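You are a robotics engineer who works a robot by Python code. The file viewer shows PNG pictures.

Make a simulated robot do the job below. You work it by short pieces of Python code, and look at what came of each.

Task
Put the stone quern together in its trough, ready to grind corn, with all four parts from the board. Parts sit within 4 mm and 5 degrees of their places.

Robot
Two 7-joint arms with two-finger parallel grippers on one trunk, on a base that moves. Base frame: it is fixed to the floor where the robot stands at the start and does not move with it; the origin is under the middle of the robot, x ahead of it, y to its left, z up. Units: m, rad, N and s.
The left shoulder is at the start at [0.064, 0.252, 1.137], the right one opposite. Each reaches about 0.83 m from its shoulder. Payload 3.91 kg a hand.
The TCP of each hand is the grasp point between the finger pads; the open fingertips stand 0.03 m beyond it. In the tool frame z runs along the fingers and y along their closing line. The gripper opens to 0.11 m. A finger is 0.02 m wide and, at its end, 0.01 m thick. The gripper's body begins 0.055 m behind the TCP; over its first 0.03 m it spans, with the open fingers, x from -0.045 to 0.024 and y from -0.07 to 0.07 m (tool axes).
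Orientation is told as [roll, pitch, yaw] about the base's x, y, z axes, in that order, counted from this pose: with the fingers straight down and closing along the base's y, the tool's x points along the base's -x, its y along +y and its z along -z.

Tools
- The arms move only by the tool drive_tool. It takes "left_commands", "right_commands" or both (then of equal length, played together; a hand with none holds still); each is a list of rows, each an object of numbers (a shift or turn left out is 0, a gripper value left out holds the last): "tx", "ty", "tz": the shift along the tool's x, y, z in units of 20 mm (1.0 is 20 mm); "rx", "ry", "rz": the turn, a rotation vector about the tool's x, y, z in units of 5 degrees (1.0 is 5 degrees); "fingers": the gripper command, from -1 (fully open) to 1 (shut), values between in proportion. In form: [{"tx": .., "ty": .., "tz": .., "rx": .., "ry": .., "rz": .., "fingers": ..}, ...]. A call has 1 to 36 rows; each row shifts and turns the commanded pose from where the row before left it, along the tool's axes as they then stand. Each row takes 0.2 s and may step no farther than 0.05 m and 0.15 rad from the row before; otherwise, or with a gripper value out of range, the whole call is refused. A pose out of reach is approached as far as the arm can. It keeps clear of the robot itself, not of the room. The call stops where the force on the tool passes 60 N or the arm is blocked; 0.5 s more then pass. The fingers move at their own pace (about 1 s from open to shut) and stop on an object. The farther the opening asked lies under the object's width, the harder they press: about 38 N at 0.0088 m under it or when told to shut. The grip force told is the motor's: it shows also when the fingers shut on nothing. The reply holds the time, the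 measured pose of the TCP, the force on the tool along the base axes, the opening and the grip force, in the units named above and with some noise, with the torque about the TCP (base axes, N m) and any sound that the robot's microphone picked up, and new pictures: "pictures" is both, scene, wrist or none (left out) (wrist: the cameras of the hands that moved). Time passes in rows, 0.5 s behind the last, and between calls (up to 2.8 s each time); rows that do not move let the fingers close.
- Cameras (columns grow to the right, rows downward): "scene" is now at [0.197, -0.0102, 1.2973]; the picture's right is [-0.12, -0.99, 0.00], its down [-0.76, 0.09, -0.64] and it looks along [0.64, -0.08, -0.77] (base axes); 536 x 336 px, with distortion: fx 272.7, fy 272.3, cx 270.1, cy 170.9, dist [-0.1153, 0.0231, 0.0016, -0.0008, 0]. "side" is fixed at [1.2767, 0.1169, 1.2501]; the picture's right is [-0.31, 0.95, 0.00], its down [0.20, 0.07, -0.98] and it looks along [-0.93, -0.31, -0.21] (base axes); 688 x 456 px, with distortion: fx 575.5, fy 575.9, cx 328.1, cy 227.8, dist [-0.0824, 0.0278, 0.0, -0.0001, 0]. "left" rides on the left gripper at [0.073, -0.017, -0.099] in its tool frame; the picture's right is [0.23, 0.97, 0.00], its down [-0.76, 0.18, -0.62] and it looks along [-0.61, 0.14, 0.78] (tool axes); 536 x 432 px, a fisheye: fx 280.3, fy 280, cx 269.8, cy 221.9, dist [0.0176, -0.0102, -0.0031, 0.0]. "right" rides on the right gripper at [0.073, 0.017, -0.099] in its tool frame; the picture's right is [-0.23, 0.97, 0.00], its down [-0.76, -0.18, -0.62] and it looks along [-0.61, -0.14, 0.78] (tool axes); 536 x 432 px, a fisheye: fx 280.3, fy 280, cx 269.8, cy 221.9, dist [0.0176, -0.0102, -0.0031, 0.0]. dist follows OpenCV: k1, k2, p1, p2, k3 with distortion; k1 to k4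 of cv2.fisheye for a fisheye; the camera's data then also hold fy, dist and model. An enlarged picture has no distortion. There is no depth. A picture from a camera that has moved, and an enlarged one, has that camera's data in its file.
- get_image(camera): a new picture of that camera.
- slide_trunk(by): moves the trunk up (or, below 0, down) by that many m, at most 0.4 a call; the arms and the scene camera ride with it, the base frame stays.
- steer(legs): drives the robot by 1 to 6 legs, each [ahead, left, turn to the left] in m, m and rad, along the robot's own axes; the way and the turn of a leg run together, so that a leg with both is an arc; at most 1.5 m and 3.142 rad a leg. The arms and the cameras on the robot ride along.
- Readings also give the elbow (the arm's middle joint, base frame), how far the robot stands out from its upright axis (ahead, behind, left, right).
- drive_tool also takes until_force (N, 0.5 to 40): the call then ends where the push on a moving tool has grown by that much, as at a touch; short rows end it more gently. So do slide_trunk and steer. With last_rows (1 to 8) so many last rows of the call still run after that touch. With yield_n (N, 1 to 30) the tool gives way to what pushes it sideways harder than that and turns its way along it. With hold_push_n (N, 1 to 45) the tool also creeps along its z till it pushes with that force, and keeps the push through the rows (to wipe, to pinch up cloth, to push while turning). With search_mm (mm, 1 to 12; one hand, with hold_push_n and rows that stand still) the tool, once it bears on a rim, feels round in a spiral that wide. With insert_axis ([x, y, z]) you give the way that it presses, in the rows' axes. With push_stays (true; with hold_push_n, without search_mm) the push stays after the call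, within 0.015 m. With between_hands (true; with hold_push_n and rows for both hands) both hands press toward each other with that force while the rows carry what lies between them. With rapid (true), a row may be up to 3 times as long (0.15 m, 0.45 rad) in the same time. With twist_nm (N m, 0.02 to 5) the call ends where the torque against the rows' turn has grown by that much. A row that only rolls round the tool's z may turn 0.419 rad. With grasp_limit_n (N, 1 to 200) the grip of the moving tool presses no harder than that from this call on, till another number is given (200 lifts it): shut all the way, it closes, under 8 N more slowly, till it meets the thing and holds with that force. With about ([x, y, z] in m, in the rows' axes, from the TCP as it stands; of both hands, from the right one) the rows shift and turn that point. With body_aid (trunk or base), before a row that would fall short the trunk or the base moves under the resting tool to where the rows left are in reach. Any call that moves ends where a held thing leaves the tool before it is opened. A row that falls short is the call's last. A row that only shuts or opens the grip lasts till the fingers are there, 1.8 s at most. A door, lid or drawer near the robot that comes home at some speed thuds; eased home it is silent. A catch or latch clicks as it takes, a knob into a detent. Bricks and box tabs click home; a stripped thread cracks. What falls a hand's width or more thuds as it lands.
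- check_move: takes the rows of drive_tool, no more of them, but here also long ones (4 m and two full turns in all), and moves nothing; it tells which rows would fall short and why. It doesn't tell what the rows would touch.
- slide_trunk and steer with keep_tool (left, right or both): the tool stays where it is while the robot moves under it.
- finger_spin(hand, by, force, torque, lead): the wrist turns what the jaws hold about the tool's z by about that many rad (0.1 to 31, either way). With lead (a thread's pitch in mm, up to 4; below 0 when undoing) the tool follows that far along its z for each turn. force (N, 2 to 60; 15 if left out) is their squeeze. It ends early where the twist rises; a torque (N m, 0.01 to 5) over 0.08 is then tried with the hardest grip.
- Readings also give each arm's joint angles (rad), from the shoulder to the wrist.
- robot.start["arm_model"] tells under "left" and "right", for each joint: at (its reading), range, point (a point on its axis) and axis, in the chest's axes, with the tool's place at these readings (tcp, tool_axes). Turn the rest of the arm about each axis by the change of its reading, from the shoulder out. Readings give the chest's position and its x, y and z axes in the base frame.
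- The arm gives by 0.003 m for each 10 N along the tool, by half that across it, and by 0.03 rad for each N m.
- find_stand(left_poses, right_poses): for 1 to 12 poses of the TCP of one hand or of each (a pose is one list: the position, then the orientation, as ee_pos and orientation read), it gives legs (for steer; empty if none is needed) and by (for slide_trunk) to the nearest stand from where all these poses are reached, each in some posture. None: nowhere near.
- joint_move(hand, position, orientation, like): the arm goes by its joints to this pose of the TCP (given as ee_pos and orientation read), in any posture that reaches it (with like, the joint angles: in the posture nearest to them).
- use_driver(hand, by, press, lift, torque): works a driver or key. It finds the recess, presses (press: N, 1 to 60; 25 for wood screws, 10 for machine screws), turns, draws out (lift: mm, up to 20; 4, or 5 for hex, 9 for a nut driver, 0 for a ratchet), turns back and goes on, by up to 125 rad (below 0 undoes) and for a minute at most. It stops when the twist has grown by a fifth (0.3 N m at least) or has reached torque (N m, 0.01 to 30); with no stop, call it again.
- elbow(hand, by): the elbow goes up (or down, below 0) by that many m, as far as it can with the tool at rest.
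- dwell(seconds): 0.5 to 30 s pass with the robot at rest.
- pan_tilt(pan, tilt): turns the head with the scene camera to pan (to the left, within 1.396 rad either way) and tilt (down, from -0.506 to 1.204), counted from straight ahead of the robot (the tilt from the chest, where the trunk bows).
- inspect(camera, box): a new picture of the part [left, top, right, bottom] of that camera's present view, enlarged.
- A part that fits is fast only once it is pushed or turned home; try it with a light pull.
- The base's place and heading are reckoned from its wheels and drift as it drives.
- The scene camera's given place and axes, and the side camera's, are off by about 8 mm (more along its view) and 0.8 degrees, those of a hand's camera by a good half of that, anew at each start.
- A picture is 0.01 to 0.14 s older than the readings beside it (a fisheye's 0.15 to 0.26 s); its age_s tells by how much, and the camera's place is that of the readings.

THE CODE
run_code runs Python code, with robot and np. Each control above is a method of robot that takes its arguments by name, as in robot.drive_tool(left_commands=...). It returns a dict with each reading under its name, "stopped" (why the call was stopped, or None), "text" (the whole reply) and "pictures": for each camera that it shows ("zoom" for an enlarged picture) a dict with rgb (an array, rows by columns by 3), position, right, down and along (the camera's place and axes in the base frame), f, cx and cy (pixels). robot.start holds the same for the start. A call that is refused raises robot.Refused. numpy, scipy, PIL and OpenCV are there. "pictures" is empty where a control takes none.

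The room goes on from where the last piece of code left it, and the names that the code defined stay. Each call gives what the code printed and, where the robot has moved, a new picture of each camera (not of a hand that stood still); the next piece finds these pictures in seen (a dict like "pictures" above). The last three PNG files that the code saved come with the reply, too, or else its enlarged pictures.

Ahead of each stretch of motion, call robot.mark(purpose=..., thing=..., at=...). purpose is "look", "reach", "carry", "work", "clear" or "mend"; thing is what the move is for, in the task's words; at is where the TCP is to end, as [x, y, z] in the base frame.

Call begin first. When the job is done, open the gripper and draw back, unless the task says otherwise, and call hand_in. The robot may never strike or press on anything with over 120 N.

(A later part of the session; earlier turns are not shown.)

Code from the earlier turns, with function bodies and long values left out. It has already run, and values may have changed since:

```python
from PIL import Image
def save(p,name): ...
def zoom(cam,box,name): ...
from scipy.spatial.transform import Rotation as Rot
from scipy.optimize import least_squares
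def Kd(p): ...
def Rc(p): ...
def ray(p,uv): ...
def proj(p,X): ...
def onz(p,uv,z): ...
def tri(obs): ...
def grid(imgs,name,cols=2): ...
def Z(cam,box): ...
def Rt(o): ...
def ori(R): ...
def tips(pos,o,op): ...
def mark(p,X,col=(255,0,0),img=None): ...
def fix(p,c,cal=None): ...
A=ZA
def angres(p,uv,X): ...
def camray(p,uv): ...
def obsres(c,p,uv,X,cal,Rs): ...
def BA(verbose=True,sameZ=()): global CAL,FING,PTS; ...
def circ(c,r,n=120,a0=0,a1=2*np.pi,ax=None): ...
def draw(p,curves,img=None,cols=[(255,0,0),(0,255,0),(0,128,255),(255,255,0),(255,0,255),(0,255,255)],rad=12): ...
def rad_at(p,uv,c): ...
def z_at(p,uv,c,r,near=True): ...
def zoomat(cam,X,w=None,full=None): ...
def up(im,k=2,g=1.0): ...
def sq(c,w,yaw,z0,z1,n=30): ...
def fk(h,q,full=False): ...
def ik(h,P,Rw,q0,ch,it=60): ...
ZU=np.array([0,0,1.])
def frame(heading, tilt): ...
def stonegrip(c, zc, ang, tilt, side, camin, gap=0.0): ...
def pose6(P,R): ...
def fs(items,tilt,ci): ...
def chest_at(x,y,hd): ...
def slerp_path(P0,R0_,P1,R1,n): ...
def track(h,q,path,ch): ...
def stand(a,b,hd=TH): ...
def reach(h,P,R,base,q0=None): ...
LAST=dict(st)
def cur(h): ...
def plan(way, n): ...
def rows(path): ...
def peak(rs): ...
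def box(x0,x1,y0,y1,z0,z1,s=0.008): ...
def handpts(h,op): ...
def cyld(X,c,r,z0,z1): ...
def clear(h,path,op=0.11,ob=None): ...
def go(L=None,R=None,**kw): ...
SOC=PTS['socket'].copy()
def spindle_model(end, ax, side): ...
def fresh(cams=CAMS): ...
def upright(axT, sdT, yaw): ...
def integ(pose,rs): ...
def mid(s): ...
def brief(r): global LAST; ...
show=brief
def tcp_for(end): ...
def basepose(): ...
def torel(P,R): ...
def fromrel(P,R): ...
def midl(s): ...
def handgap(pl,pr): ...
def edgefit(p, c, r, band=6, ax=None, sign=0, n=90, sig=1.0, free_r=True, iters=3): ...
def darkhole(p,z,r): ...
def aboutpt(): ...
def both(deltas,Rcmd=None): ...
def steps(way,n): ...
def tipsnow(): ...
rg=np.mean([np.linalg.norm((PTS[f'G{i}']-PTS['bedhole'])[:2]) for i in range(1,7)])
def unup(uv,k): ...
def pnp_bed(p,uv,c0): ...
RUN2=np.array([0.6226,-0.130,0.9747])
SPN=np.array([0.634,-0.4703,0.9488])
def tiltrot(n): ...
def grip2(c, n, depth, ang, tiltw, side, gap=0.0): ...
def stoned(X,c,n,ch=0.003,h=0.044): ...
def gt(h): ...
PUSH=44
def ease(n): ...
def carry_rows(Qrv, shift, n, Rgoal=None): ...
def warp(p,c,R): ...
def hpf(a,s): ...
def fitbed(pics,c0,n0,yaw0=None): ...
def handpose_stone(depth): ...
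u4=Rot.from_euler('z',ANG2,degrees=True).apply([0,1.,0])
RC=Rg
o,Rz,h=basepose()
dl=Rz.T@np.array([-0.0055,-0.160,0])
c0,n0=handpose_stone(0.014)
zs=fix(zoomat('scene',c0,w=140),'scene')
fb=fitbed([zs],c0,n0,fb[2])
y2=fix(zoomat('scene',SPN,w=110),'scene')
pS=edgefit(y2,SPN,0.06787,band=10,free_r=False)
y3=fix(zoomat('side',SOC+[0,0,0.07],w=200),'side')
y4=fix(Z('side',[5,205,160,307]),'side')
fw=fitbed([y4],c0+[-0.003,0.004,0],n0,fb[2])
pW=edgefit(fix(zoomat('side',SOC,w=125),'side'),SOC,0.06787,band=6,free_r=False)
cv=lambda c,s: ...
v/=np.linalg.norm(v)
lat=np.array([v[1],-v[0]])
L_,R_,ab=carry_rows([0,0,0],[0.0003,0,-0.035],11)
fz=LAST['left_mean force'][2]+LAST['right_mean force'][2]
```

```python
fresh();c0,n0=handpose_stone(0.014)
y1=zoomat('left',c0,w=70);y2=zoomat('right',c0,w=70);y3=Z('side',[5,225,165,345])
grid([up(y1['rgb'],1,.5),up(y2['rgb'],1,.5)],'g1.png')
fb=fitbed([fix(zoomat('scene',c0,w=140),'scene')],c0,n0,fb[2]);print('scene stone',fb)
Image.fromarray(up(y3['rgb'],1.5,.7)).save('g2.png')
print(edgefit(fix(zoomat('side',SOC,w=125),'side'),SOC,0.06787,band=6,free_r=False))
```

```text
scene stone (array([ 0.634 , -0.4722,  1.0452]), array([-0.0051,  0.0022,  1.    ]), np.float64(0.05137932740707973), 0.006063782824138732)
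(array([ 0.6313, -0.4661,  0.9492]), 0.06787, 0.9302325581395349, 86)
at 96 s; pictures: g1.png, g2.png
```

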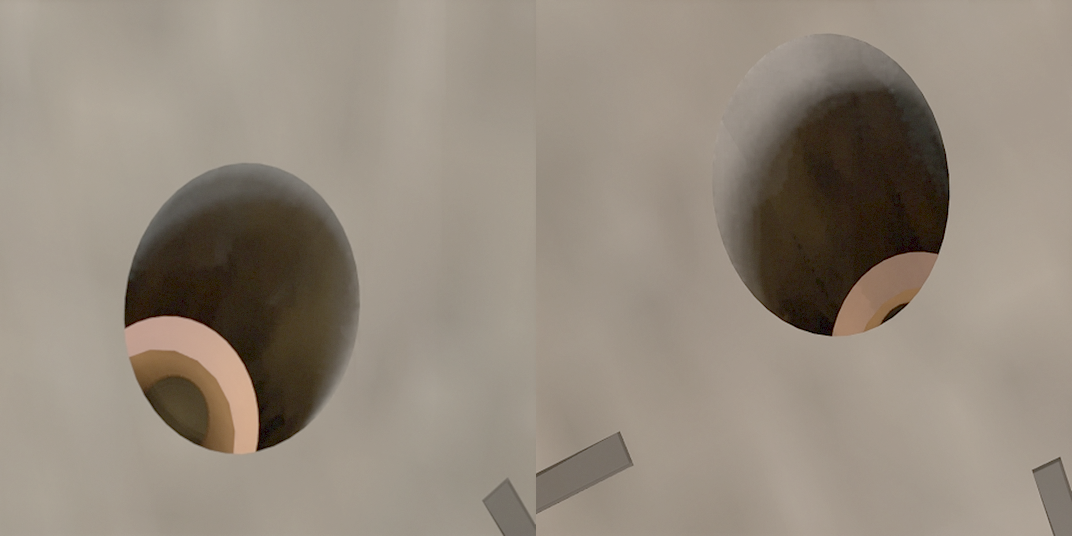

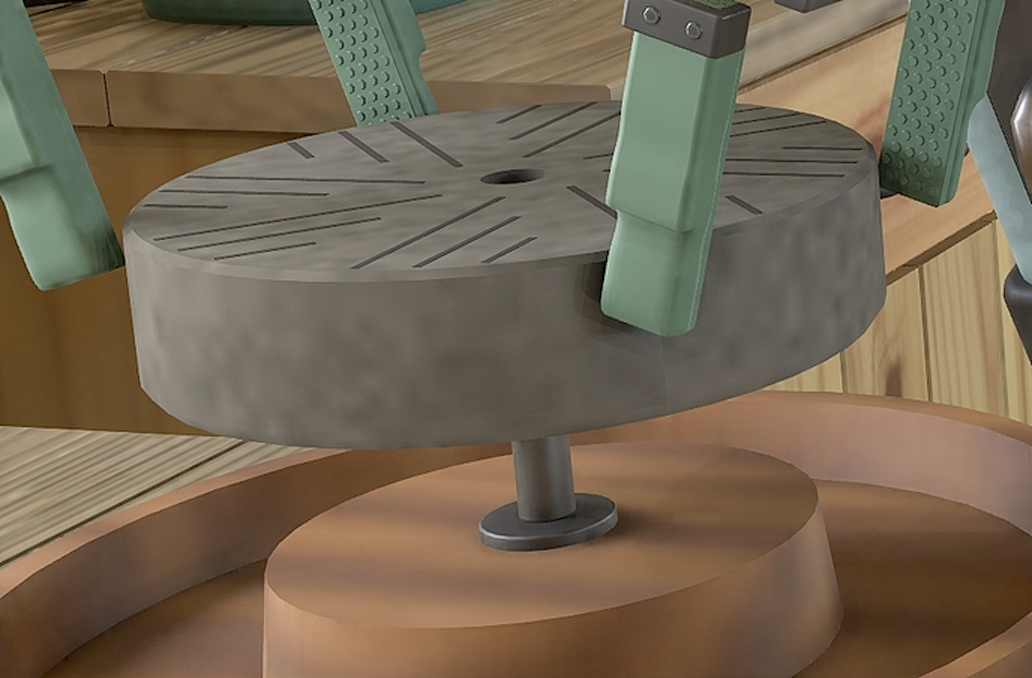

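```python
L_,R_,ab=carry_rows([0,0,0],[0,0,-0.025],8)
r=go(L_+[{}]*3,R_+[{}]*3,between_hands=True,hold_push_n=PUSH,about=ab)
print(handpose_stone(0.014))
fz=LAST['left_mean force'][2]+LAST['right_mean force'][2];print('load',fz)
```

```text
t: 98.0
left_ee_pos: [0.6273, -0.3871, 1.0317]
left_orientation: [0.001, 0.284, 1.641]
left_wrist_force: [-4.9, 43.6, -8.7]
left_mean force: [-4.11, 43.81, -8.46]
left_moment: [1.44, 0.13, -0.48]
left_opening: 0.1102
left_grasp_force: 0.3
left_joint angles: [1.983, 0.611, -1.297, 1.752, -1.466, 1.555, -0.349]
right_ee_pos: [0.6423, -0.5597, 1.0306]
right_orientation: [0.007, 0.316, -1.503]
right_wrist_force: [4.9, -43.5, -7.6]
right_mean force: [4.62, -43.57, -7.6]
right_moment: [-1.32, -0.11, 0.34]
right_opening: 0.1102
right_grasp_force: 0.3
right_joint angles: [2.068, 0.492, -1.419, 1.613, 1.761, -1.461, 2.63]
robot x, y, heading: [0.1146, -0.496, -0.004]
chest position: [0.1633, -0.4954, 1.1526]
(array([ 0.6348, -0.473 ,  1.0198]), array([-0.0026, -0.0041,  1.    ]))
load -16.060000000000002
at 98 s; pictures: scene, right, left, side
```

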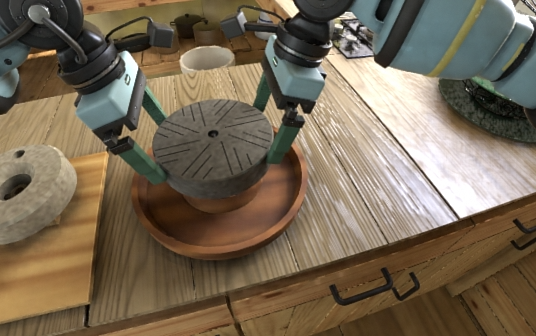

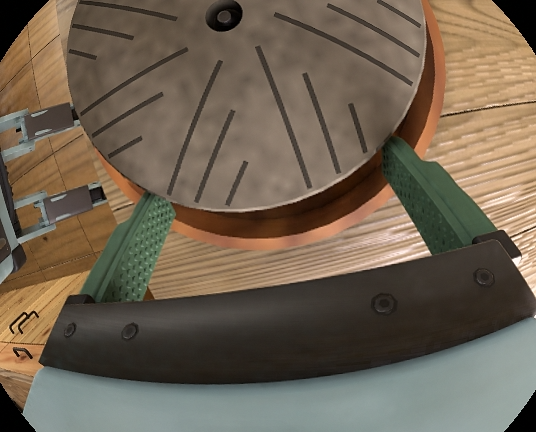

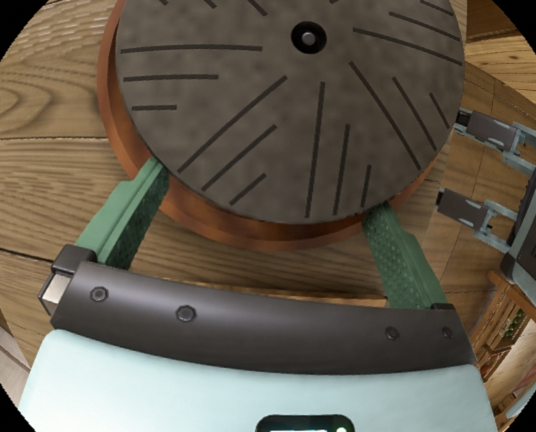

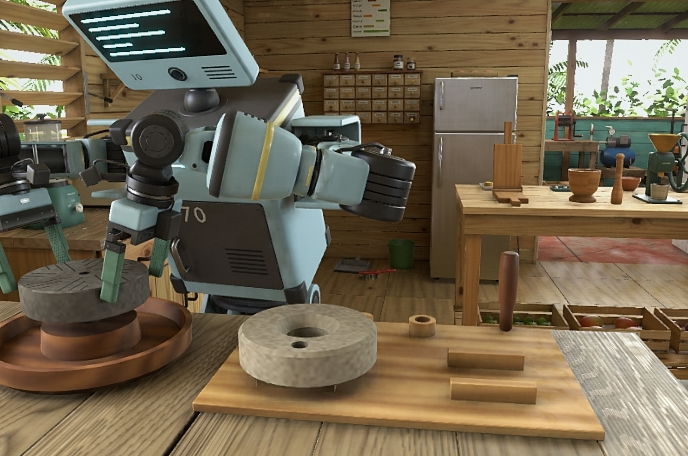

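```python
L_,R_,ab=carry_rows([0,0,0],[0,0,-0.033],11)
r=go(L_+[{}]*3,R_+[{}]*3,between_hands=True,hold_push_n=PUSH,about=ab);fresh()
c0,n0=handpose_stone(0.014);print(c0,n0)
fz=LAST['left_mean force'][2]+LAST['right_mean force'][2];print('load',fz)
y3=Z('side',[5,260,175,375]);Image.fromarray(up(y3['rgb'],1.5,.7)).save('g2.png')
```

```text
t: 101.0
left_ee_pos: [0.6292, -0.3872, 1.0033]
left_orientation: [0.004, 0.293, 1.641]
left_wrist_force: [-2.8, 44.5, 0.1]
left_mean force: [-2.53, 43.84, 0.15]
left_moment: [1.19, 0.38, -0.59]
left_opening: 0.1102
left_grasp_force: 0.7
left_joint angles: [1.929, 0.621, -1.314, 1.759, -1.504, 1.51, -0.367]
right_ee_pos: [0.6434, -0.5602, 1.0047]
right_orientation: [0.0, 0.319, -1.507]
right_wrist_force: [6.6, -44.5, -3.9]
right_mean force: [6.44, -44.65, -4.07]
right_moment: [-1.22, 0.21, 0.38]
right_opening: 0.1102
right_grasp_force: 0.3
right_joint angles: [2.018, 0.499, -1.433, 1.62, 1.724, -1.422, 2.621]
robot x, y, heading: [0.1146, -0.496, -0.004]
chest position: [0.1623, -0.4952, 1.1524]
[ 0.6363 -0.4732  0.9928] [0.001  0.0137 0.9999]
load -3.9200000000000004
at 101 s; pictures: scene, right, left, side, g2.png
```

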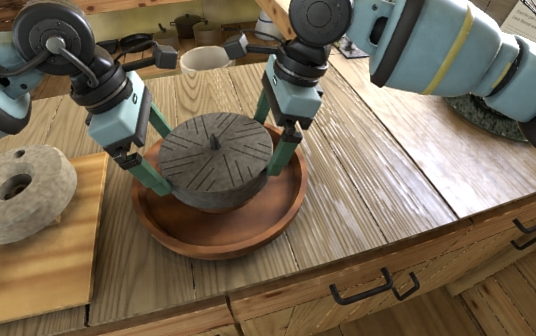

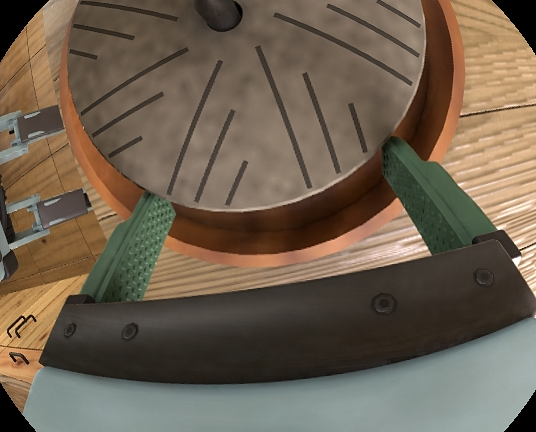

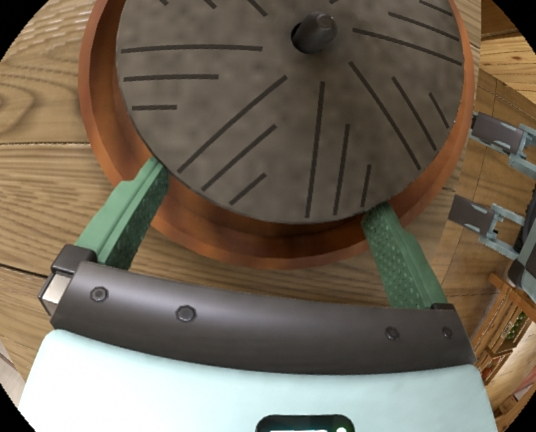

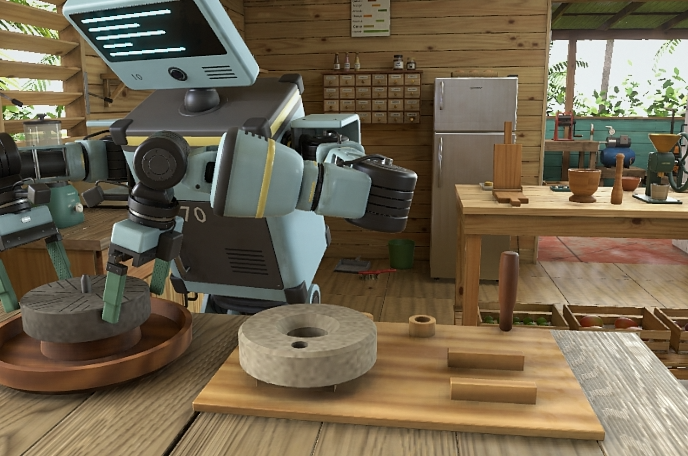

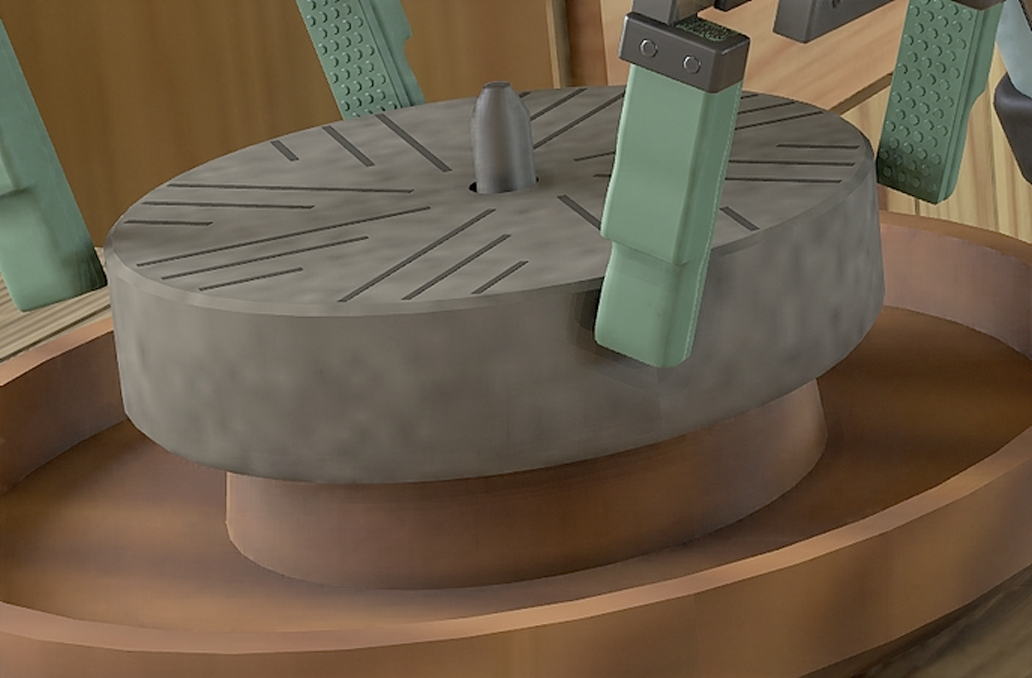

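```python
robot.mark(purpose='clear',thing='bed stone',at=[0.628,-0.37,1.07])
o,Rz,h=basepose();uu=Rz@u4;paths={}
for hd,sg in(('left',1),('right',-1)):
    P_,_=cur(hd);Rc_=Rz@Rot.from_euler('z',0.002).as_matrix()@RC[hd]
    paths[hd]=[(P_+uu*sg*a+[0,0,b],Rc_,None) for a,b in[(0,0),(0.004,0),(0.009,0),(0.015,0.001),(0.021,0.006),(0.025,0.018),(0.027,0.036),(0.027,0.054),(0.027,0.066),(0.027,0.07)]]
r=go(rows(paths['left']),rows(paths['right']));print(LAST['left_elbow'],tipsnow())
Tn=tipsnow();cm=np.r_[Tn['left'],Tn['right']].mean(0)
if not r['stopped'] and min(Tn['left'][:,2].min(),Tn['right'][:,2].min())>1.035 and LAST['left_elbow'][2]>1.13:
    robot.mark(purpose='reach',thing='runner stone',at=[0.616,-0.04,0.975])
    dl=Rz.T@(np.array([RUN2[0]+0.001,RUN2[1]-0.002,0])-[cm[0],cm[1],0])
    r=show(robot.steer(legs=[[float(dl[0]),float(dl[1]),0.0]]))
    r=show(robot.dwell(seconds=0.7));fresh()
```

```text
t: 103.2
left_ee_pos: [0.6237, -0.3746, 1.0773]
left_orientation: [-0.014, 0.356, 1.641]
left_wrist_force: [0.7, -0.1, 0.2]
left_moment: [0.03, 0.0, 0.02]
left_opening: 0.1098
left_grasp_force: 0.0
left_joint angles: [2.018, 0.649, -1.218, 1.752, -1.395, 1.578, -0.363]
right_ee_pos: [0.6381, -0.5708, 1.076]
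right_orientation: [0.016, 0.385, -1.495]
right_wrist_force: [0.7, -0.2, -0.3]
right_moment: [-0.01, -0.01, -0.02]
right_opening: 0.11
right_grasp_force: 0.2
right_joint angles: [2.093, 0.531, -1.333, 1.613, 1.824, -1.499, 2.613]
robot x, y, heading: [0.1146, -0.496, -0.004]
chest position: [0.1616, -0.4943, 1.1525]
[0.4642, -0.0668, 1.1517] {'left': array([[ 0.6808, -0.3896,  1.0537],
       [ 0.5701, -0.398 ,  1.0523]]), 'right': array([[ 0.5817, -0.5547,  1.0514],
       [ 0.6924, -0.547 ,  1.0531]])}
t: 111.8
left_ee_pos: [0.6164, -0.063, 1.0767]
left_orientation: [-0.013, 0.355, 1.632]
left_wrist_force: [0.0, 0.4, -0.8]
left_moment: [-0.01, 0.01, -0.04]
left_opening: 0.1098
left_grasp_force: 0.0
left_joint angles: [2.018, 0.649, -1.218, 1.752, -1.395, 1.578, -0.363]
right_ee_pos: [0.6292, -0.2565, 1.0774]
right_orientation: [0.016, 0.382, -1.506]
right_wrist_force: [0.4, 0.4, 0.2]
right_moment: [0.02, 0.01, 0.02]
right_opening: 0.11
right_grasp_force: 0.1
right_joint angles: [2.094, 0.529, -1.333, 1.614, 1.824, -1.501, 2.615]
robot x, y, heading: [0.1093, -0.1775, -0.013]
chest position: [0.1534, -0.1772, 1.1522]
stops so far: 1
stopped in leg 1: the robot was blocked (no touch is felt); the commanded pose is now the measured one
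t: 112.5
left_ee_pos: [0.6164, -0.0631, 1.0768]
left_orientation: [-0.013, 0.355, 1.632]
left_wrist_force: [0.0, 0.2, -0.2]
left_mean force: [0.26, 0.2, -0.35]
left_moment: [0.01, 0.01, 0.03]
left_opening: 0.1098
left_grasp_force: 0.1
left_joint angles: [2.018, 0.649, -1.218, 1.752, -1.395, 1.578, -0.363]
right_ee_pos: [0.6292, -0.2566, 1.0774]
right_orientation: [0.016, 0.382, -1.506]
right_wrist_force: [-0.3, 0.5, -0.1]
right_mean force: [-0.47, 0.35, 0.21]
right_moment: [-0.01, -0.02, 0.02]
right_opening: 0.11
right_grasp_force: 0.1
right_joint angles: [2.094, 0.529, -1.333, 1.614, 1.824, -1.501, 2.615]
robot x, y, heading: [0.1093, -0.1775, -0.013]
chest position: [0.1534, -0.1774, 1.1522]
stops so far: 1
at 113 s; pictures: scene, right, left, side
```

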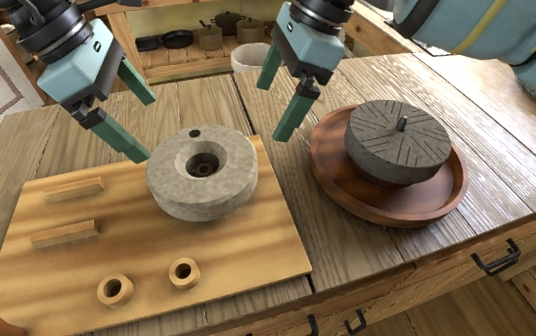

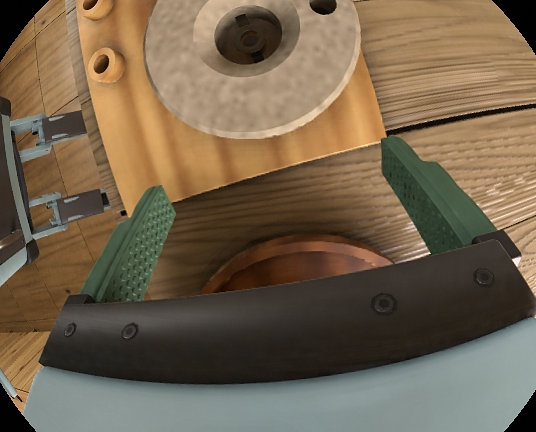

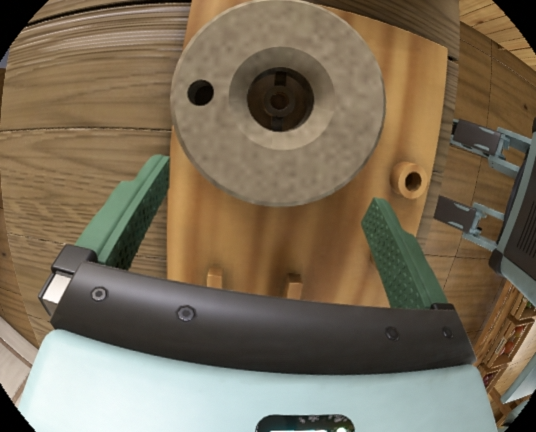

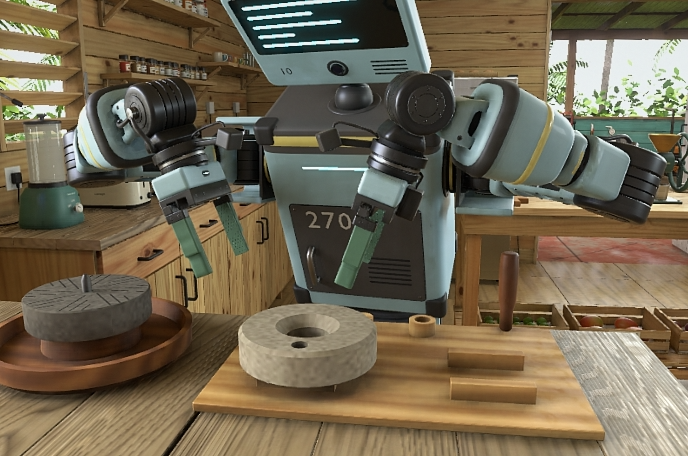

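```python
print(r['text'][-300:])
RUN3=RUN2.copy();out={};ims=[]
for c in('left','right','scene'):
    q=fix(zoomat(c,RUN3,w=130),c);f1=edgefit(q,RUN3,0.0418,band=22,free_r=False);f1=edgefit(q,f1[0],0.0418,band=6);out[c]=f1;print(c,'cone',f1)
    ims.append(draw(q,[circ(f1[0],f1[1],60),circ(f1[0]-[0,0,0.0245],0.008,24),circ(f1[0],0.085)],img=up(q['rgb'],1,.6),rad=8))
zs=fix(zoomat('scene',[0.636,-0.472,0.993],w=130),'scene');fb=fitbed([zs],np.array([0.636,-0.473,0.993]),ZU,fb[2]);print('bed',fb)
ims.append(draw(zs,[circ(fb[0],0.0877),circ(fb[0]+[0,0,0.026],0.003,10)],rad=8))
grid(ims,'g1.png')
```

```text
eft (down, up): [-0.406, 0.108]
robot x, y, heading: [0.1093, -0.1775, -0.013]
stands out: [0.593, 0.288, 0.506, 0.468]
chest position: [0.1534, -0.1774, 1.1522]
chest axes: [[0.8973, -0.0108, -0.4412], [0.0121, 0.9999, 0.0], [0.4412, -0.0053, 0.8974]]
head pan, tilt: [-0.122, 0.876]
stops so far: 1
left cone (array([ 0.6207, -0.1333,  0.9747]), np.float64(0.04167551357616044), 0.9887640449438202, 89)
right cone (array([ 0.621 , -0.1332,  0.9747]), np.float64(0.042098671752237596), 1.0, 65)
scene cone (array([ 0.6201, -0.1336,  0.9747]), np.float64(0.04187758031405389), 0.9770114942528736, 87)
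bed (array([ 0.6441, -0.4824,  0.983 ]), array([-0.0834,  0.0126,  0.9964]), np.float64(0.10740528033778349), 1.1049558561243706)
at 113 s; pictures: g1.png
```

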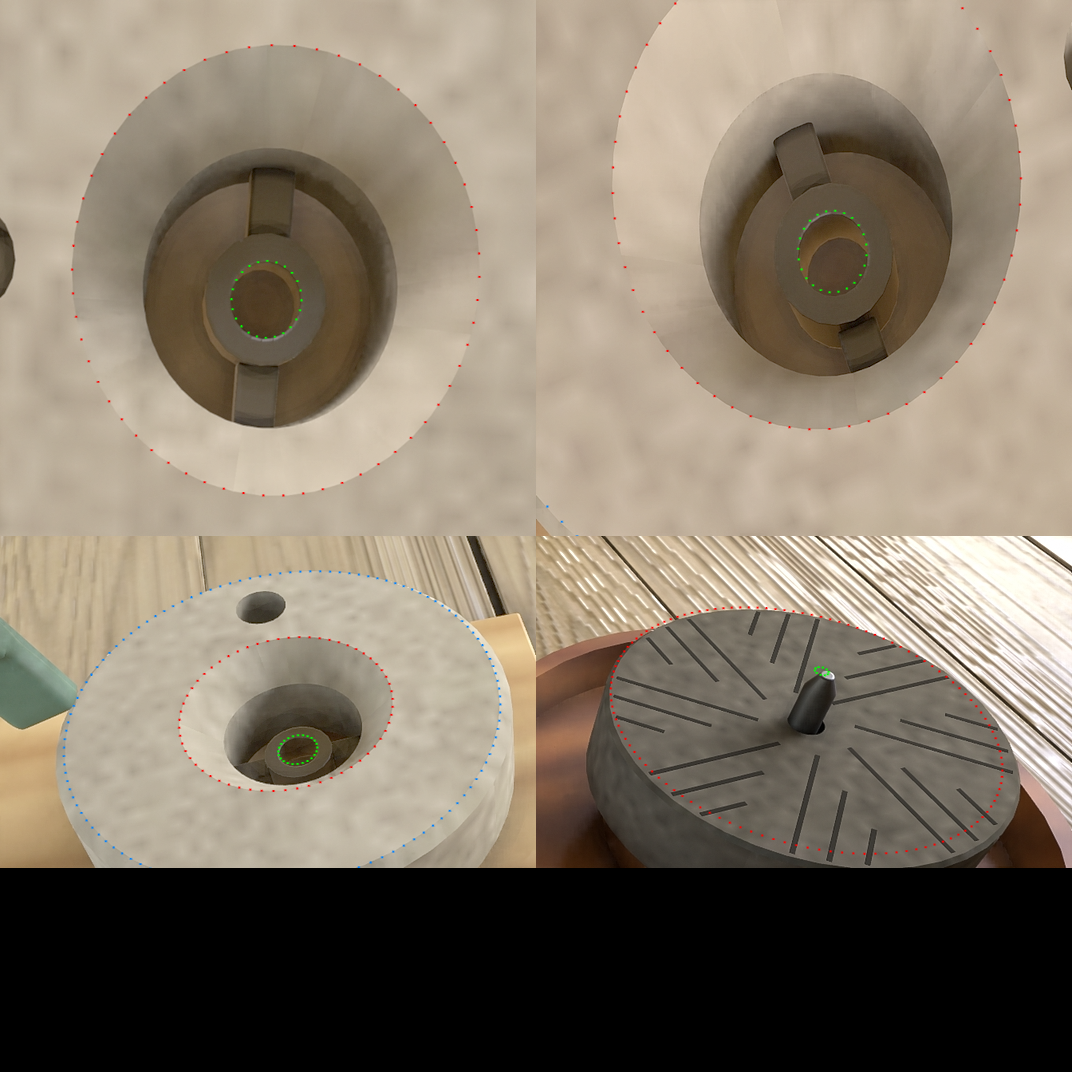

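```python
c0=onz(zs,(271,188),0.993);fb=fitbed([zs],c0,ZU);print('bed',c0,fb)
RUN3=np.array([0.6208,-0.1333,0.9747]);ANG3=5.0
G3={h:grip2(RUN3,ZU,0.019,ANG3,23,h,0.003) for h in('left','right')}
paths={}
for h in G3:
    P_,R_=cur(h);paths[h]=plan([(P_,R_,None),(*grip2(RUN3,ZU,-0.02,ANG3,23,h,0.014),None),(*G3[h],None)],10)
    print(h,round(min(stoned(P+np.r_[handpts(h,0.11)]@R.T,RUN3,ZU) for P,R,_ in paths[h]),4),round(min(stoned(P+np.r_[handpts(h,0.11)]@R.T,fb[0],ZU) for P,R,_ in paths[h]),4))
ck=robot.check_move(left_commands=rows(paths['left']),right_commands=rows(paths['right']))['text'];print(ck)
r=go(rows(paths['left']),rows(paths['right']));print(G3['left'][0],G3['right'][0],LAST['left_elbow'])
RC={h:cur(h)[1] for h in G3}
ok=all(np.linalg.norm(cur(h)[0]-G3[h][0])<0.004 for h in G3) and not r['stopped']
if ok:
    robot.mark(purpose='carry',thing='runner stone',at=[0.634,-0.47,1.04])
    r=go([{}]*9,[{}]*9,between_hands=True,hold_push_n=PUSH,about=aboutpt());T0=tipsnow();print(T0)
```

```text
bed [ 0.6272 -0.4738  0.993 ] (array([ 0.6277, -0.4732,  0.9935]), array([0.0002, 0.0005, 1.    ]), np.float64(0.02106678011118813), 0.11467005143280343)
left 0.0016 0.2847
right 0.0016 0.0863
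every row is in reach
t: 114.9
left_ee_pos: [0.6112, -0.0397, 0.9799]
left_orientation: [-0.003, 0.4, 1.658]
left_wrist_force: [0.0, 0.3, 0.0]
left_moment: [-0.03, -0.03, -0.04]
left_opening: 0.1098
left_grasp_force: 0.1
left_joint angles: [1.836, 0.768, -1.246, 1.857, -1.508, 1.417, -0.41]
right_ee_pos: [0.6278, -0.2281, 0.9802]
right_orientation: [0.001, 0.402, -1.479]
right_wrist_force: [-0.3, -0.2, -0.3]
right_moment: [0.0, 0.02, 0.0]
right_opening: 0.11
right_grasp_force: 0.1
right_joint angles: [1.962, 0.489, -1.407, 1.634, 1.716, -1.358, 2.594]
robot x, y, heading: [0.1093, -0.1775, -0.013]
chest position: [0.1544, -0.1766, 1.1435]
stops so far: 1
[ 0.6126 -0.0394  0.9791] [ 0.629  -0.2272  0.9791] [0.4339, 0.2829, 1.0933]
t: 116.9
left_ee_pos: [0.6112, -0.0471, 0.9805]
left_orientation: [0.0, 0.347, 1.656]
left_wrist_force: [-12.7, 43.6, 1.2]
left_mean force: [-8.43, 31.57, 1.73]
left_moment: [1.08, -0.08, -0.33]
left_opening: 0.1099
left_grasp_force: 0.3
left_joint angles: [1.857, 0.726, -1.26, 1.836, -1.524, 1.466, -0.386]
right_ee_pos: [0.6292, -0.2211, 0.981]
right_orientation: [0.001, 0.349, -1.492]
right_wrist_force: [2.1, -42.9, 1.9]
right_mean force: [2.03, -30.97, 1.08]
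right_moment: [-1.05, -0.22, 0.05]
right_opening: 0.1101
right_grasp_force: 0.0
right_joint angles: [1.979, 0.449, -1.419, 1.607, 1.689, -1.391, 2.627]
robot x, y, heading: [0.1092, -0.1775, -0.013]
chest position: [0.1537, -0.1763, 1.1455]
stops so far: 1
{'left': array([[ 0.6681, -0.0614,  0.956 ],
       [ 0.5575, -0.0708,  0.956 ]]), 'right': array([[ 0.5724, -0.2064,  0.9565],
       [ 0.6831, -0.1977,  0.9566]])}
at 117 s; pictures: scene, right, left, side
```

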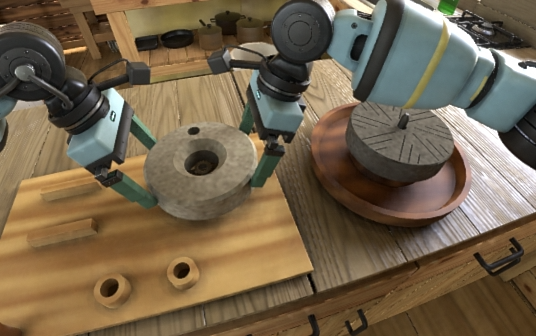

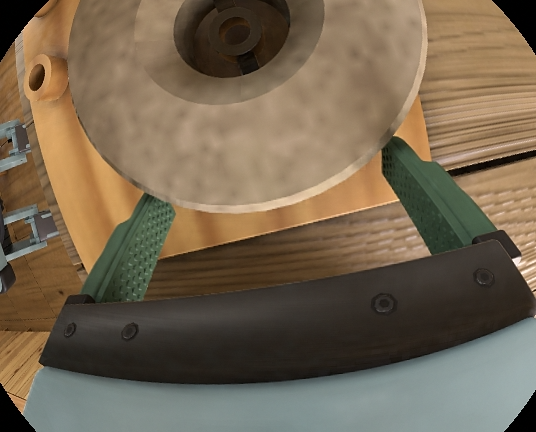

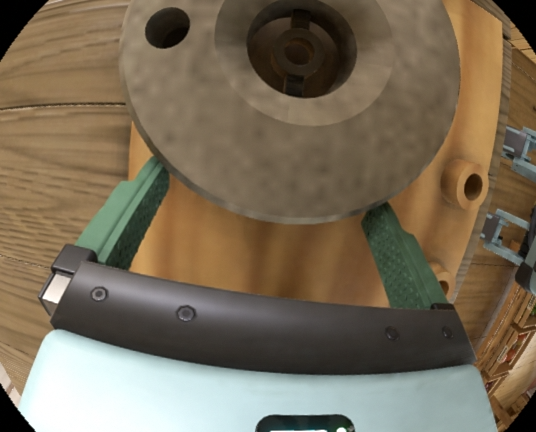

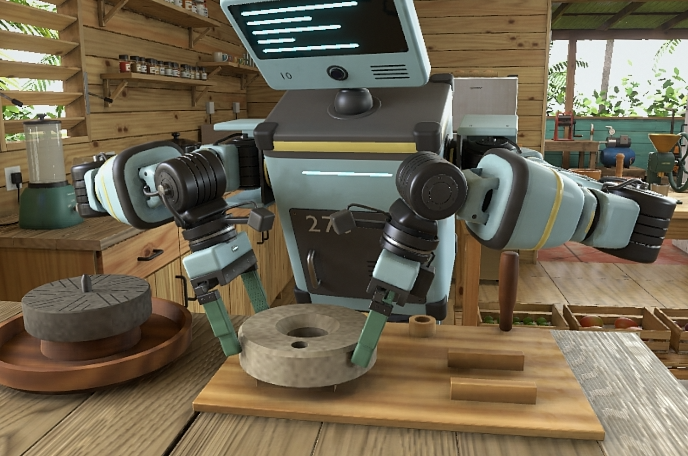

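```python
L_,R_,ab=carry_rows([0,0,0],[0,0,0.025],8)
r=go(L_+[{}]*2,R_+[{}]*2,between_hands=True,hold_push_n=PUSH,about=ab)
fz=LAST['left_mean force'][2]+LAST['right_mean force'][2];c0,n0=handpose_stone(0.0185);print('load',fz,c0,n0)
if fz<-18 and not r['stopped']:
    L_,R_,ab=carry_rows([0,0,0],[0,0,1.081-c0[2]],16)
    r=go(L_+[{}]*2,R_+[{}]*2,between_hands=True,hold_push_n=PUSH,about=ab)
    c0,n0=handpose_stone(0.0185);print(c0,n0,LAST['left_elbow'])
fresh()
out={}
for c in('left','right','scene'):
    q=fix(zoomat(c,c0,w=170 if c!='scene' else 110),c);f1=edgefit(q,c0,0.0418,band=14,free_r=False);f1=edgefit(q,f1[0],0.0418,band=5);out[c]=f1;print(c,'cone',f1)
zs=fix(zoomat('scene',fb[0],w=130),'scene');fb=fitbed([zs],fb[0],ZU,fb[2]);print('bed',fb)
Image.fromarray(zs['rgb']).save('g1.png')
```

```text
t: 119.1
left_ee_pos: [0.6162, -0.0474, 0.9975]
left_orientation: [0.011, 0.333, 1.66]
left_wrist_force: [-6.8, 44.7, -13.5]
left_mean force: [-5.84, 44.38, -12.16]
left_moment: [1.33, 0.11, -0.44]
left_opening: 0.1099
left_grasp_force: 0.5
left_joint angles: [1.89, 0.707, -1.248, 1.819, -1.496, 1.51, -0.375]
right_ee_pos: [0.6331, -0.221, 0.9978]
right_orientation: [-0.009, 0.331, -1.498]
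right_wrist_force: [5.4, -43.5, -12.5]
right_mean force: [6.13, -44.31, -13.12]
right_moment: [-1.37, -0.1, 0.1]
right_opening: 0.1101
right_grasp_force: 0.5
right_joint angles: [2.009, 0.436, -1.403, 1.59, 1.712, -1.436, 2.634]
robot x, y, heading: [0.1093, -0.1775, -0.013]
chest position: [0.1571, -0.1776, 1.1448]
stops so far: 1
load -25.28 [ 0.6247 -0.1342  0.9914] [0.0093 0.0029 1.    ]
t: 122.9
left_ee_pos: [0.6167, -0.0468, 1.0879]
left_orientation: [0.013, 0.335, 1.659]
left_wrist_force: [-6.5, 43.5, -11.8]
left_mean force: [-5.86, 43.65, -11.58]
left_moment: [1.34, 0.07, -0.44]
left_opening: 0.1099
left_grasp_force: 0.4
left_joint angles: [2.037, 0.66, -1.164, 1.742, -1.37, 1.658, -0.346]
right_ee_pos: [0.6322, -0.2206, 1.0864]
right_orientation: [-0.007, 0.336, -1.498]
right_wrist_force: [5.0, -43.5, -12.6]
right_mean force: [5.41, -43.5, -12.61]
right_moment: [-1.33, -0.14, 0.12]
right_opening: 0.1101
right_grasp_force: 0.1
right_joint angles: [2.133, 0.4, -1.307, 1.515, 1.813, -1.581, 2.649]
robot x, y, heading: [0.1093, -0.1775, -0.013]
chest position: [0.1571, -0.1775, 1.1448]
stops so far: 1
[ 0.6245 -0.1339  1.081 ] [ 0.0103 -0.0099  0.9999] [0.4553, 0.2533, 1.1459]
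left cone (array([ 0.624 , -0.1343,  1.081 ]), np.float64(0.041927976856230564), 1.0, 54)
right cone (array([ 0.6242, -0.1324,  1.081 ]), np.float64(0.0419560795078657), 1.0, 43)
scene cone (array([ 0.6228, -0.1342,  1.081 ]), np.float64(0.04152521056532488), 0.9213483146067416, 89)
bed (array([ 0.6282, -0.4736,  0.9931]), array([0.0001, 0.0006, 1.    ]), np.float64(0.02133271176768076), 0.11421630978178636)
at 123 s; pictures: scene, right, left, side, g1.png
```

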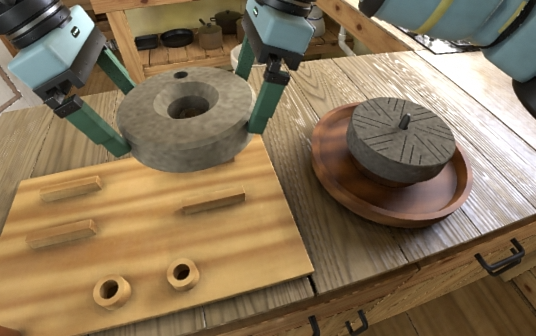

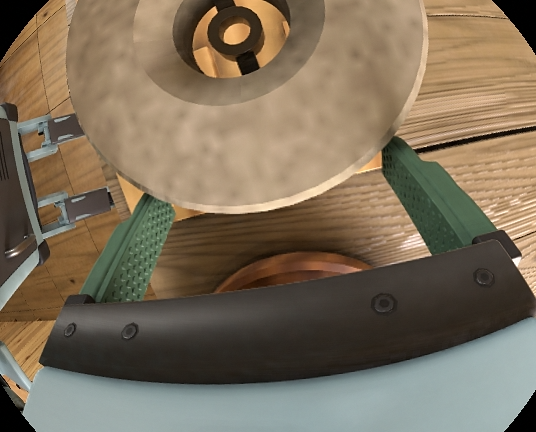

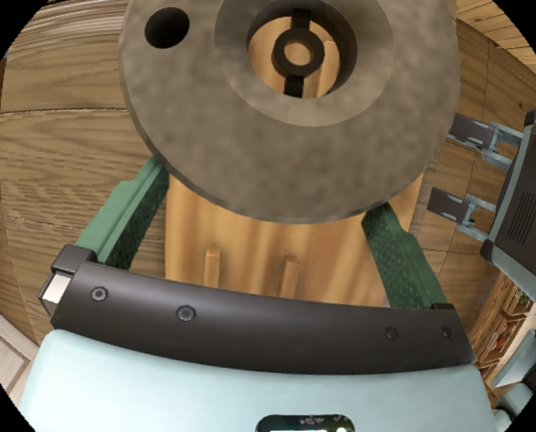

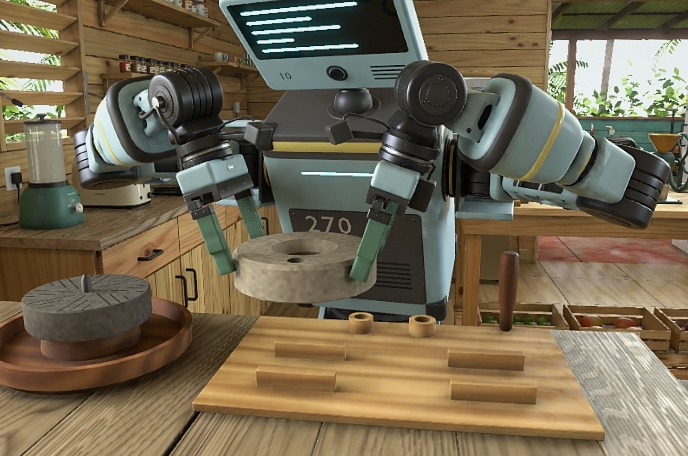

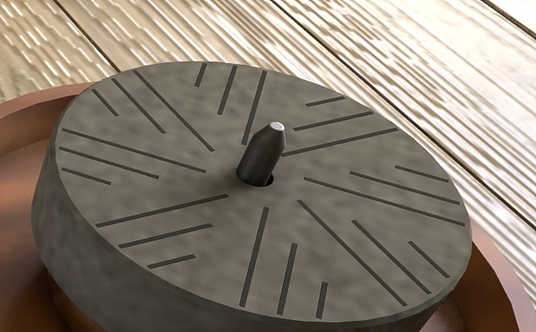

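```python
o,Rz,h=basepose();D=np.array([fb[0][0]-0.6232,fb[0][1]+0.1340,0])
l1_=Rz.T@np.array([-0.02,-0.10,0]);l2_=Rz.T@D-l1_
r=show(robot.steer(legs=[[float(l1_[0]),float(l1_[1]),0.0],[float(l2_[0]),float(l2_[1]),0.0]]))
r=show(robot.dwell(seconds=0.8));fresh()
c0,n0=handpose_stone(0.0185);print(c0,n0)
```

```text
t: 126.9
left_ee_pos: [0.6213, -0.3916, 1.0872]
left_orientation: [0.012, 0.336, 1.652]
left_wrist_force: [-5.8, 44.3, -12.7]
left_moment: [1.32, 0.11, -0.46]
left_opening: 0.1099
left_grasp_force: 0.9
left_joint angles: [2.037, 0.661, -1.164, 1.742, -1.368, 1.66, -0.347]
right_ee_pos: [0.6375, -0.5655, 1.0862]
right_orientation: [-0.009, 0.334, -1.503]
right_wrist_force: [5.8, -44.2, -12.7]
right_moment: [-1.35, -0.14, 0.13]
right_opening: 0.1101
right_grasp_force: 0.7
right_joint angles: [2.133, 0.4, -1.309, 1.517, 1.813, -1.581, 2.651]
robot x, y, heading: [0.1169, -0.5179, -0.014]
chest position: [0.1633, -0.5187, 1.1442]
stops so far: 1
t: 127.7
left_ee_pos: [0.6221, -0.3937, 1.0871]
left_orientation: [0.012, 0.336, 1.652]
left_wrist_force: [-6.6, 44.7, -11.9]
left_mean force: [-5.91, 44.3, -11.84]
left_moment: [1.32, 0.09, -0.5]
left_opening: 0.1099
left_grasp_force: 0.7
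left_joint angles: [2.037, 0.661, -1.164, 1.742, -1.368, 1.658, -0.347]
right_ee_pos: [0.6384, -0.5668, 1.0859]
right_orientation: [-0.009, 0.334, -1.503]
right_wrist_force: [6.8, -43.3, -12.7]
right_mean force: [6.04, -44.57, -13.39]
right_moment: [-1.37, -0.13, 0.1]
right_opening: 0.1101
right_grasp_force: 0.6
right_joint angles: [2.133, 0.4, -1.309, 1.517, 1.813, -1.581, 2.651]
robot x, y, heading: [0.117, -0.5183, -0.016]
chest position: [0.163, -0.5201, 1.1441]
stops so far: 1
[ 0.6303 -0.4804  1.0803] [ 0.0105 -0.0081  0.9999]
at 128 s; pictures: scene, right, left, side
```

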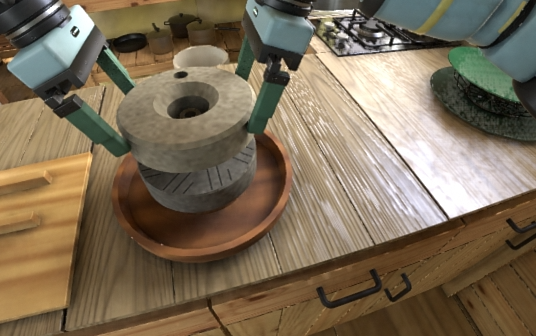

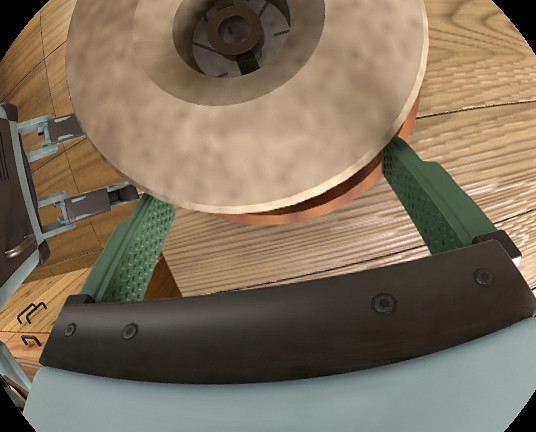

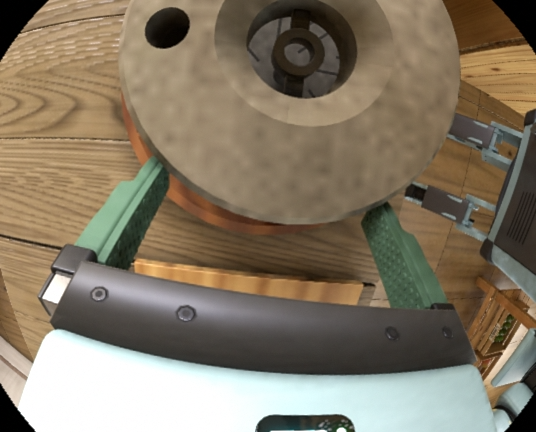

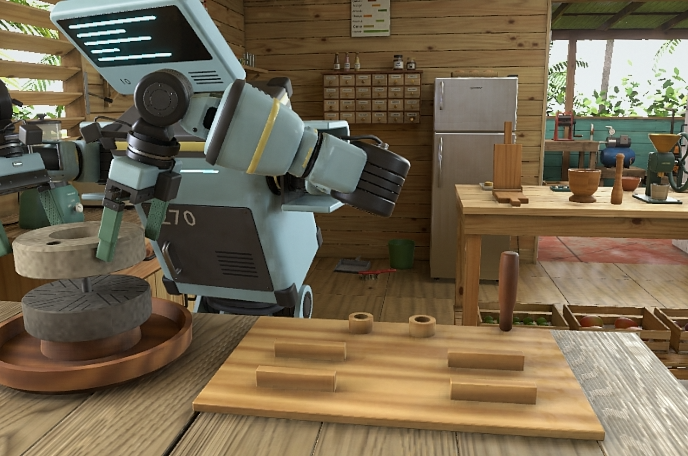

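```python
out={};ims=[];QS={}
for c in('left','right','scene'):
    q=fix(zoomat(c,c0,w=170 if c!='scene' else 110),c);f1=edgefit(q,c0,0.0418,band=14,free_r=False);f1=edgefit(q,f1[0],0.0418,band=5);out[c]=f1;print(c,'cone',f1)
for c in('left','right'):
    QS[c]=fix(zoomat(c,c0-[0,0,0.04],w=80),c);ims.append(draw(QS[c],[circ(out[c][0]-[0,0,0.0245],0.008,24),circ(np.r_[out[c][0][:2],1.019],0.003,12)],img=up(QS[c]['rgb'],1,.45),rad=8))
grid(ims,'g1.png')
qb=fix(zoomat('scene',[0.63,-0.475,0.99],w=140),'scene');fbb=edgefit(qb,np.array([0.6285,-0.475,0.9931]),0.0877,band=10,free_r=False);print('bed rim',fbb)
qs=fix(Z('side',[5,210,170,330]),'side')
grid([draw(qb,[circ(fbb[0],0.0877)],rad=8),qs['rgb']],'g2.png')
```

```text
left cone (array([ 0.6301, -0.4805,  1.0803]), np.float64(0.04185317041538609), 1.0, 51)
right cone (array([ 0.631 , -0.4776,  1.0803]), np.float64(0.04263495207714116), 1.0, 40)
scene cone (array([ 0.6303, -0.4797,  1.0803]), np.float64(0.04167879666407956), 0.8314606741573034, 89)
bed rim (array([ 0.6247, -0.4773,  0.9931]), 0.0877, 0.3673469387755102, 49)
at 128 s; pictures: g1.png, g2.png
```

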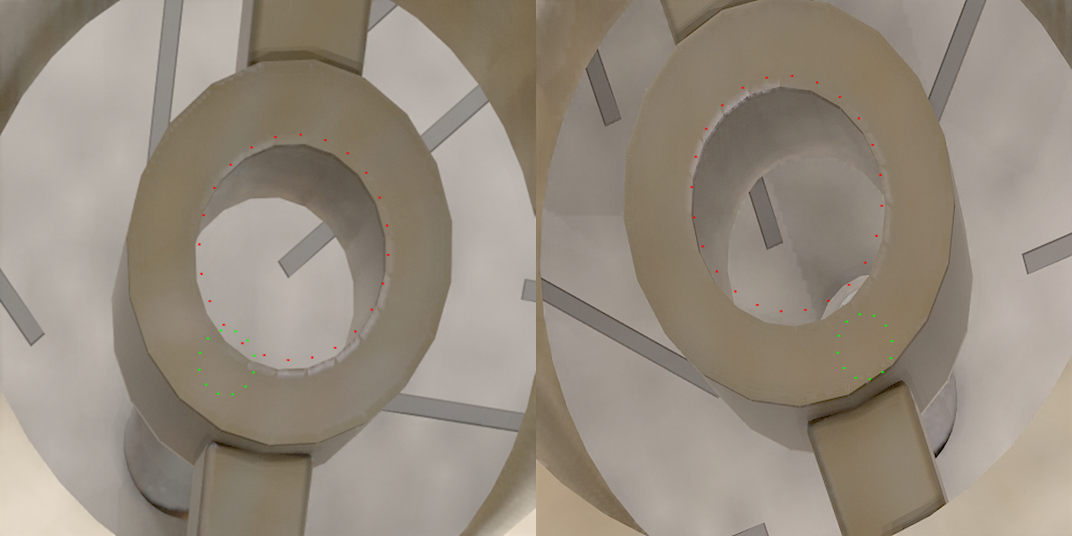

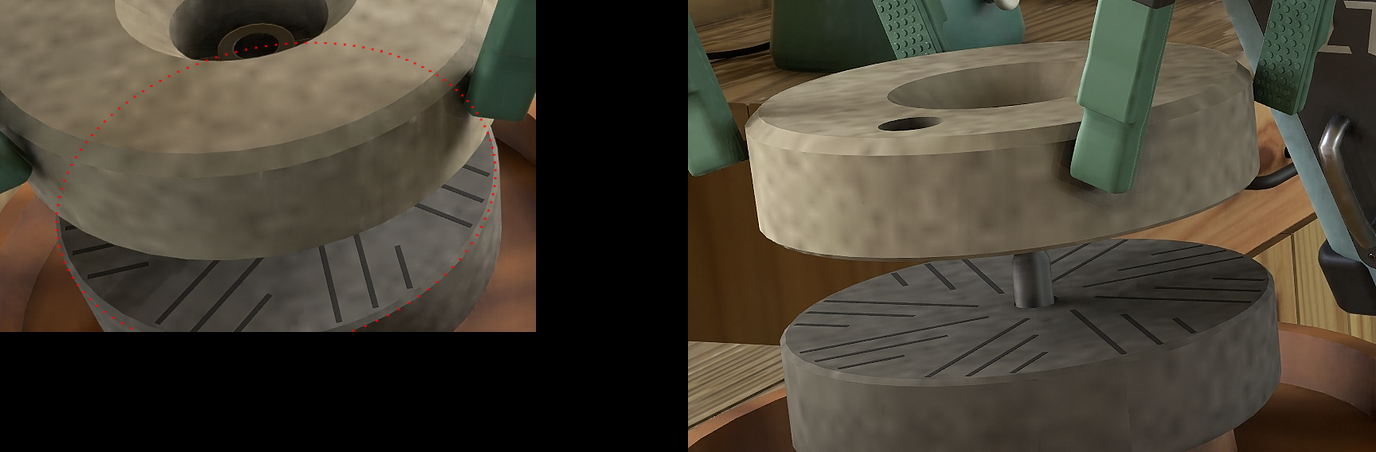

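```python
rl=rad_at(fix(A['j'],'left'),[(229,245),(291,249),(332,286),(330,330),(289,357),(233,353),(190,320),(188,275)],PTS['bedhole']);print(rl);rl=rl.mean()
for c,pts,bu in(('left',[(285,270),(524,290),(38,341)],(292,260)),('right',[(238,245),(489,263),(78,123)],(253,206))):
    X=onz(QS[c],pts,0.9931);print(c,X[:,:2])
    f=least_squares(lambda x:np.linalg.norm(X[:,:2]-x,axis=1)-rl,[0.628,-0.477]);print(' centre',f.x,f.fun,'bush',onz(QS[c],bu,c0[2]-0.0245))
print('bush',tri([(QS['left'],(292,260)),(QS['right'],(253,206))]))
X=onz(QS['left'],[(124,440),(135,485),(160,508),(186,514),(131,412)],0.9931);f=least_squares(lambda x:np.linalg.norm(X[:,:2]-x,axis=1)-0.008,[0.628,-0.477]);print('hole left',f.x,f.fun)
X=onz(QS['right'],[(421,400),(417,425),(402,455),(416,378)],0.9931);f=least_squares(lambda x:np.linalg.norm(X[:,:2]-x,axis=1)-0.008,[0.628,-0.477]);print('hole right',f.x,f.fun)
X=onz(qb,[(90,276),(270,296),(398,246),(418,203)],0.9931);print('scene short grooves',X[:,:2],)
X=onz(qb,[(148,268),(270,296),(398,246),(446,185)],0.9931);f=least_squares(lambda x:np.linalg.norm(X[:,:2]-x,axis=1)-rg,[0.628,-0.477]);print('scene',f.x,f.fun)
fw=edgefit(qs,np.array([0.631,-0.466,0.9935]),0.0877,band=4,free_r=False);print('side bed',fw)
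print('side runner cone',edgefit(qs,onz(qs,(300,85),c0[2]),0.0418,band=5,free_r=False))
```

```text
[0.0217 0.022  0.0218 0.0219 0.022  0.0217 0.0216 0.0215]
left [[ 0.6243 -0.4984]
 [ 0.5958 -0.5052]
 [ 0.6504 -0.4825]]
 centre [ 0.6192 -0.484 ] [-0.0065  0.0098  0.0095] bush [ 0.63   -0.4797  1.0558]
right [[ 0.6188 -0.4573]
 [ 0.6487 -0.4646]
 [ 0.6022 -0.442 ]]
 centre [ 0.6243 -0.4672] [-0.0104  0.0027  0.0118] bush [ 0.6311 -0.4783  1.0558]
bush (array([ 0.6308, -0.4791,  1.0577]), [0.0006, 0.0006])
hole left [ 0.6298 -0.4777] [ 0.      0.0001  0.     -0.0002 -0.0002]
hole right [ 0.6302 -0.476 ] [ 0.0001 -0.     -0.     -0.0001]
scene short grooves [[ 0.5806 -0.4077]
 [ 0.5614 -0.4745]
 [ 0.5793 -0.5226]
 [ 0.6011 -0.5317]]
scene [ 0.6279 -0.478 ] [ 0.0009 -0.0003 -0.0009  0.0013]
side bed (array([ 0.6298, -0.4659,  0.9935]), 0.0877, 0.5822784810126582, 79)
side runner cone (array([ 0.6279, -0.4715,  1.0803]), 0.0418, 0.390625, 64)
at 128 s; pictures: none, as the robot has not moved
```

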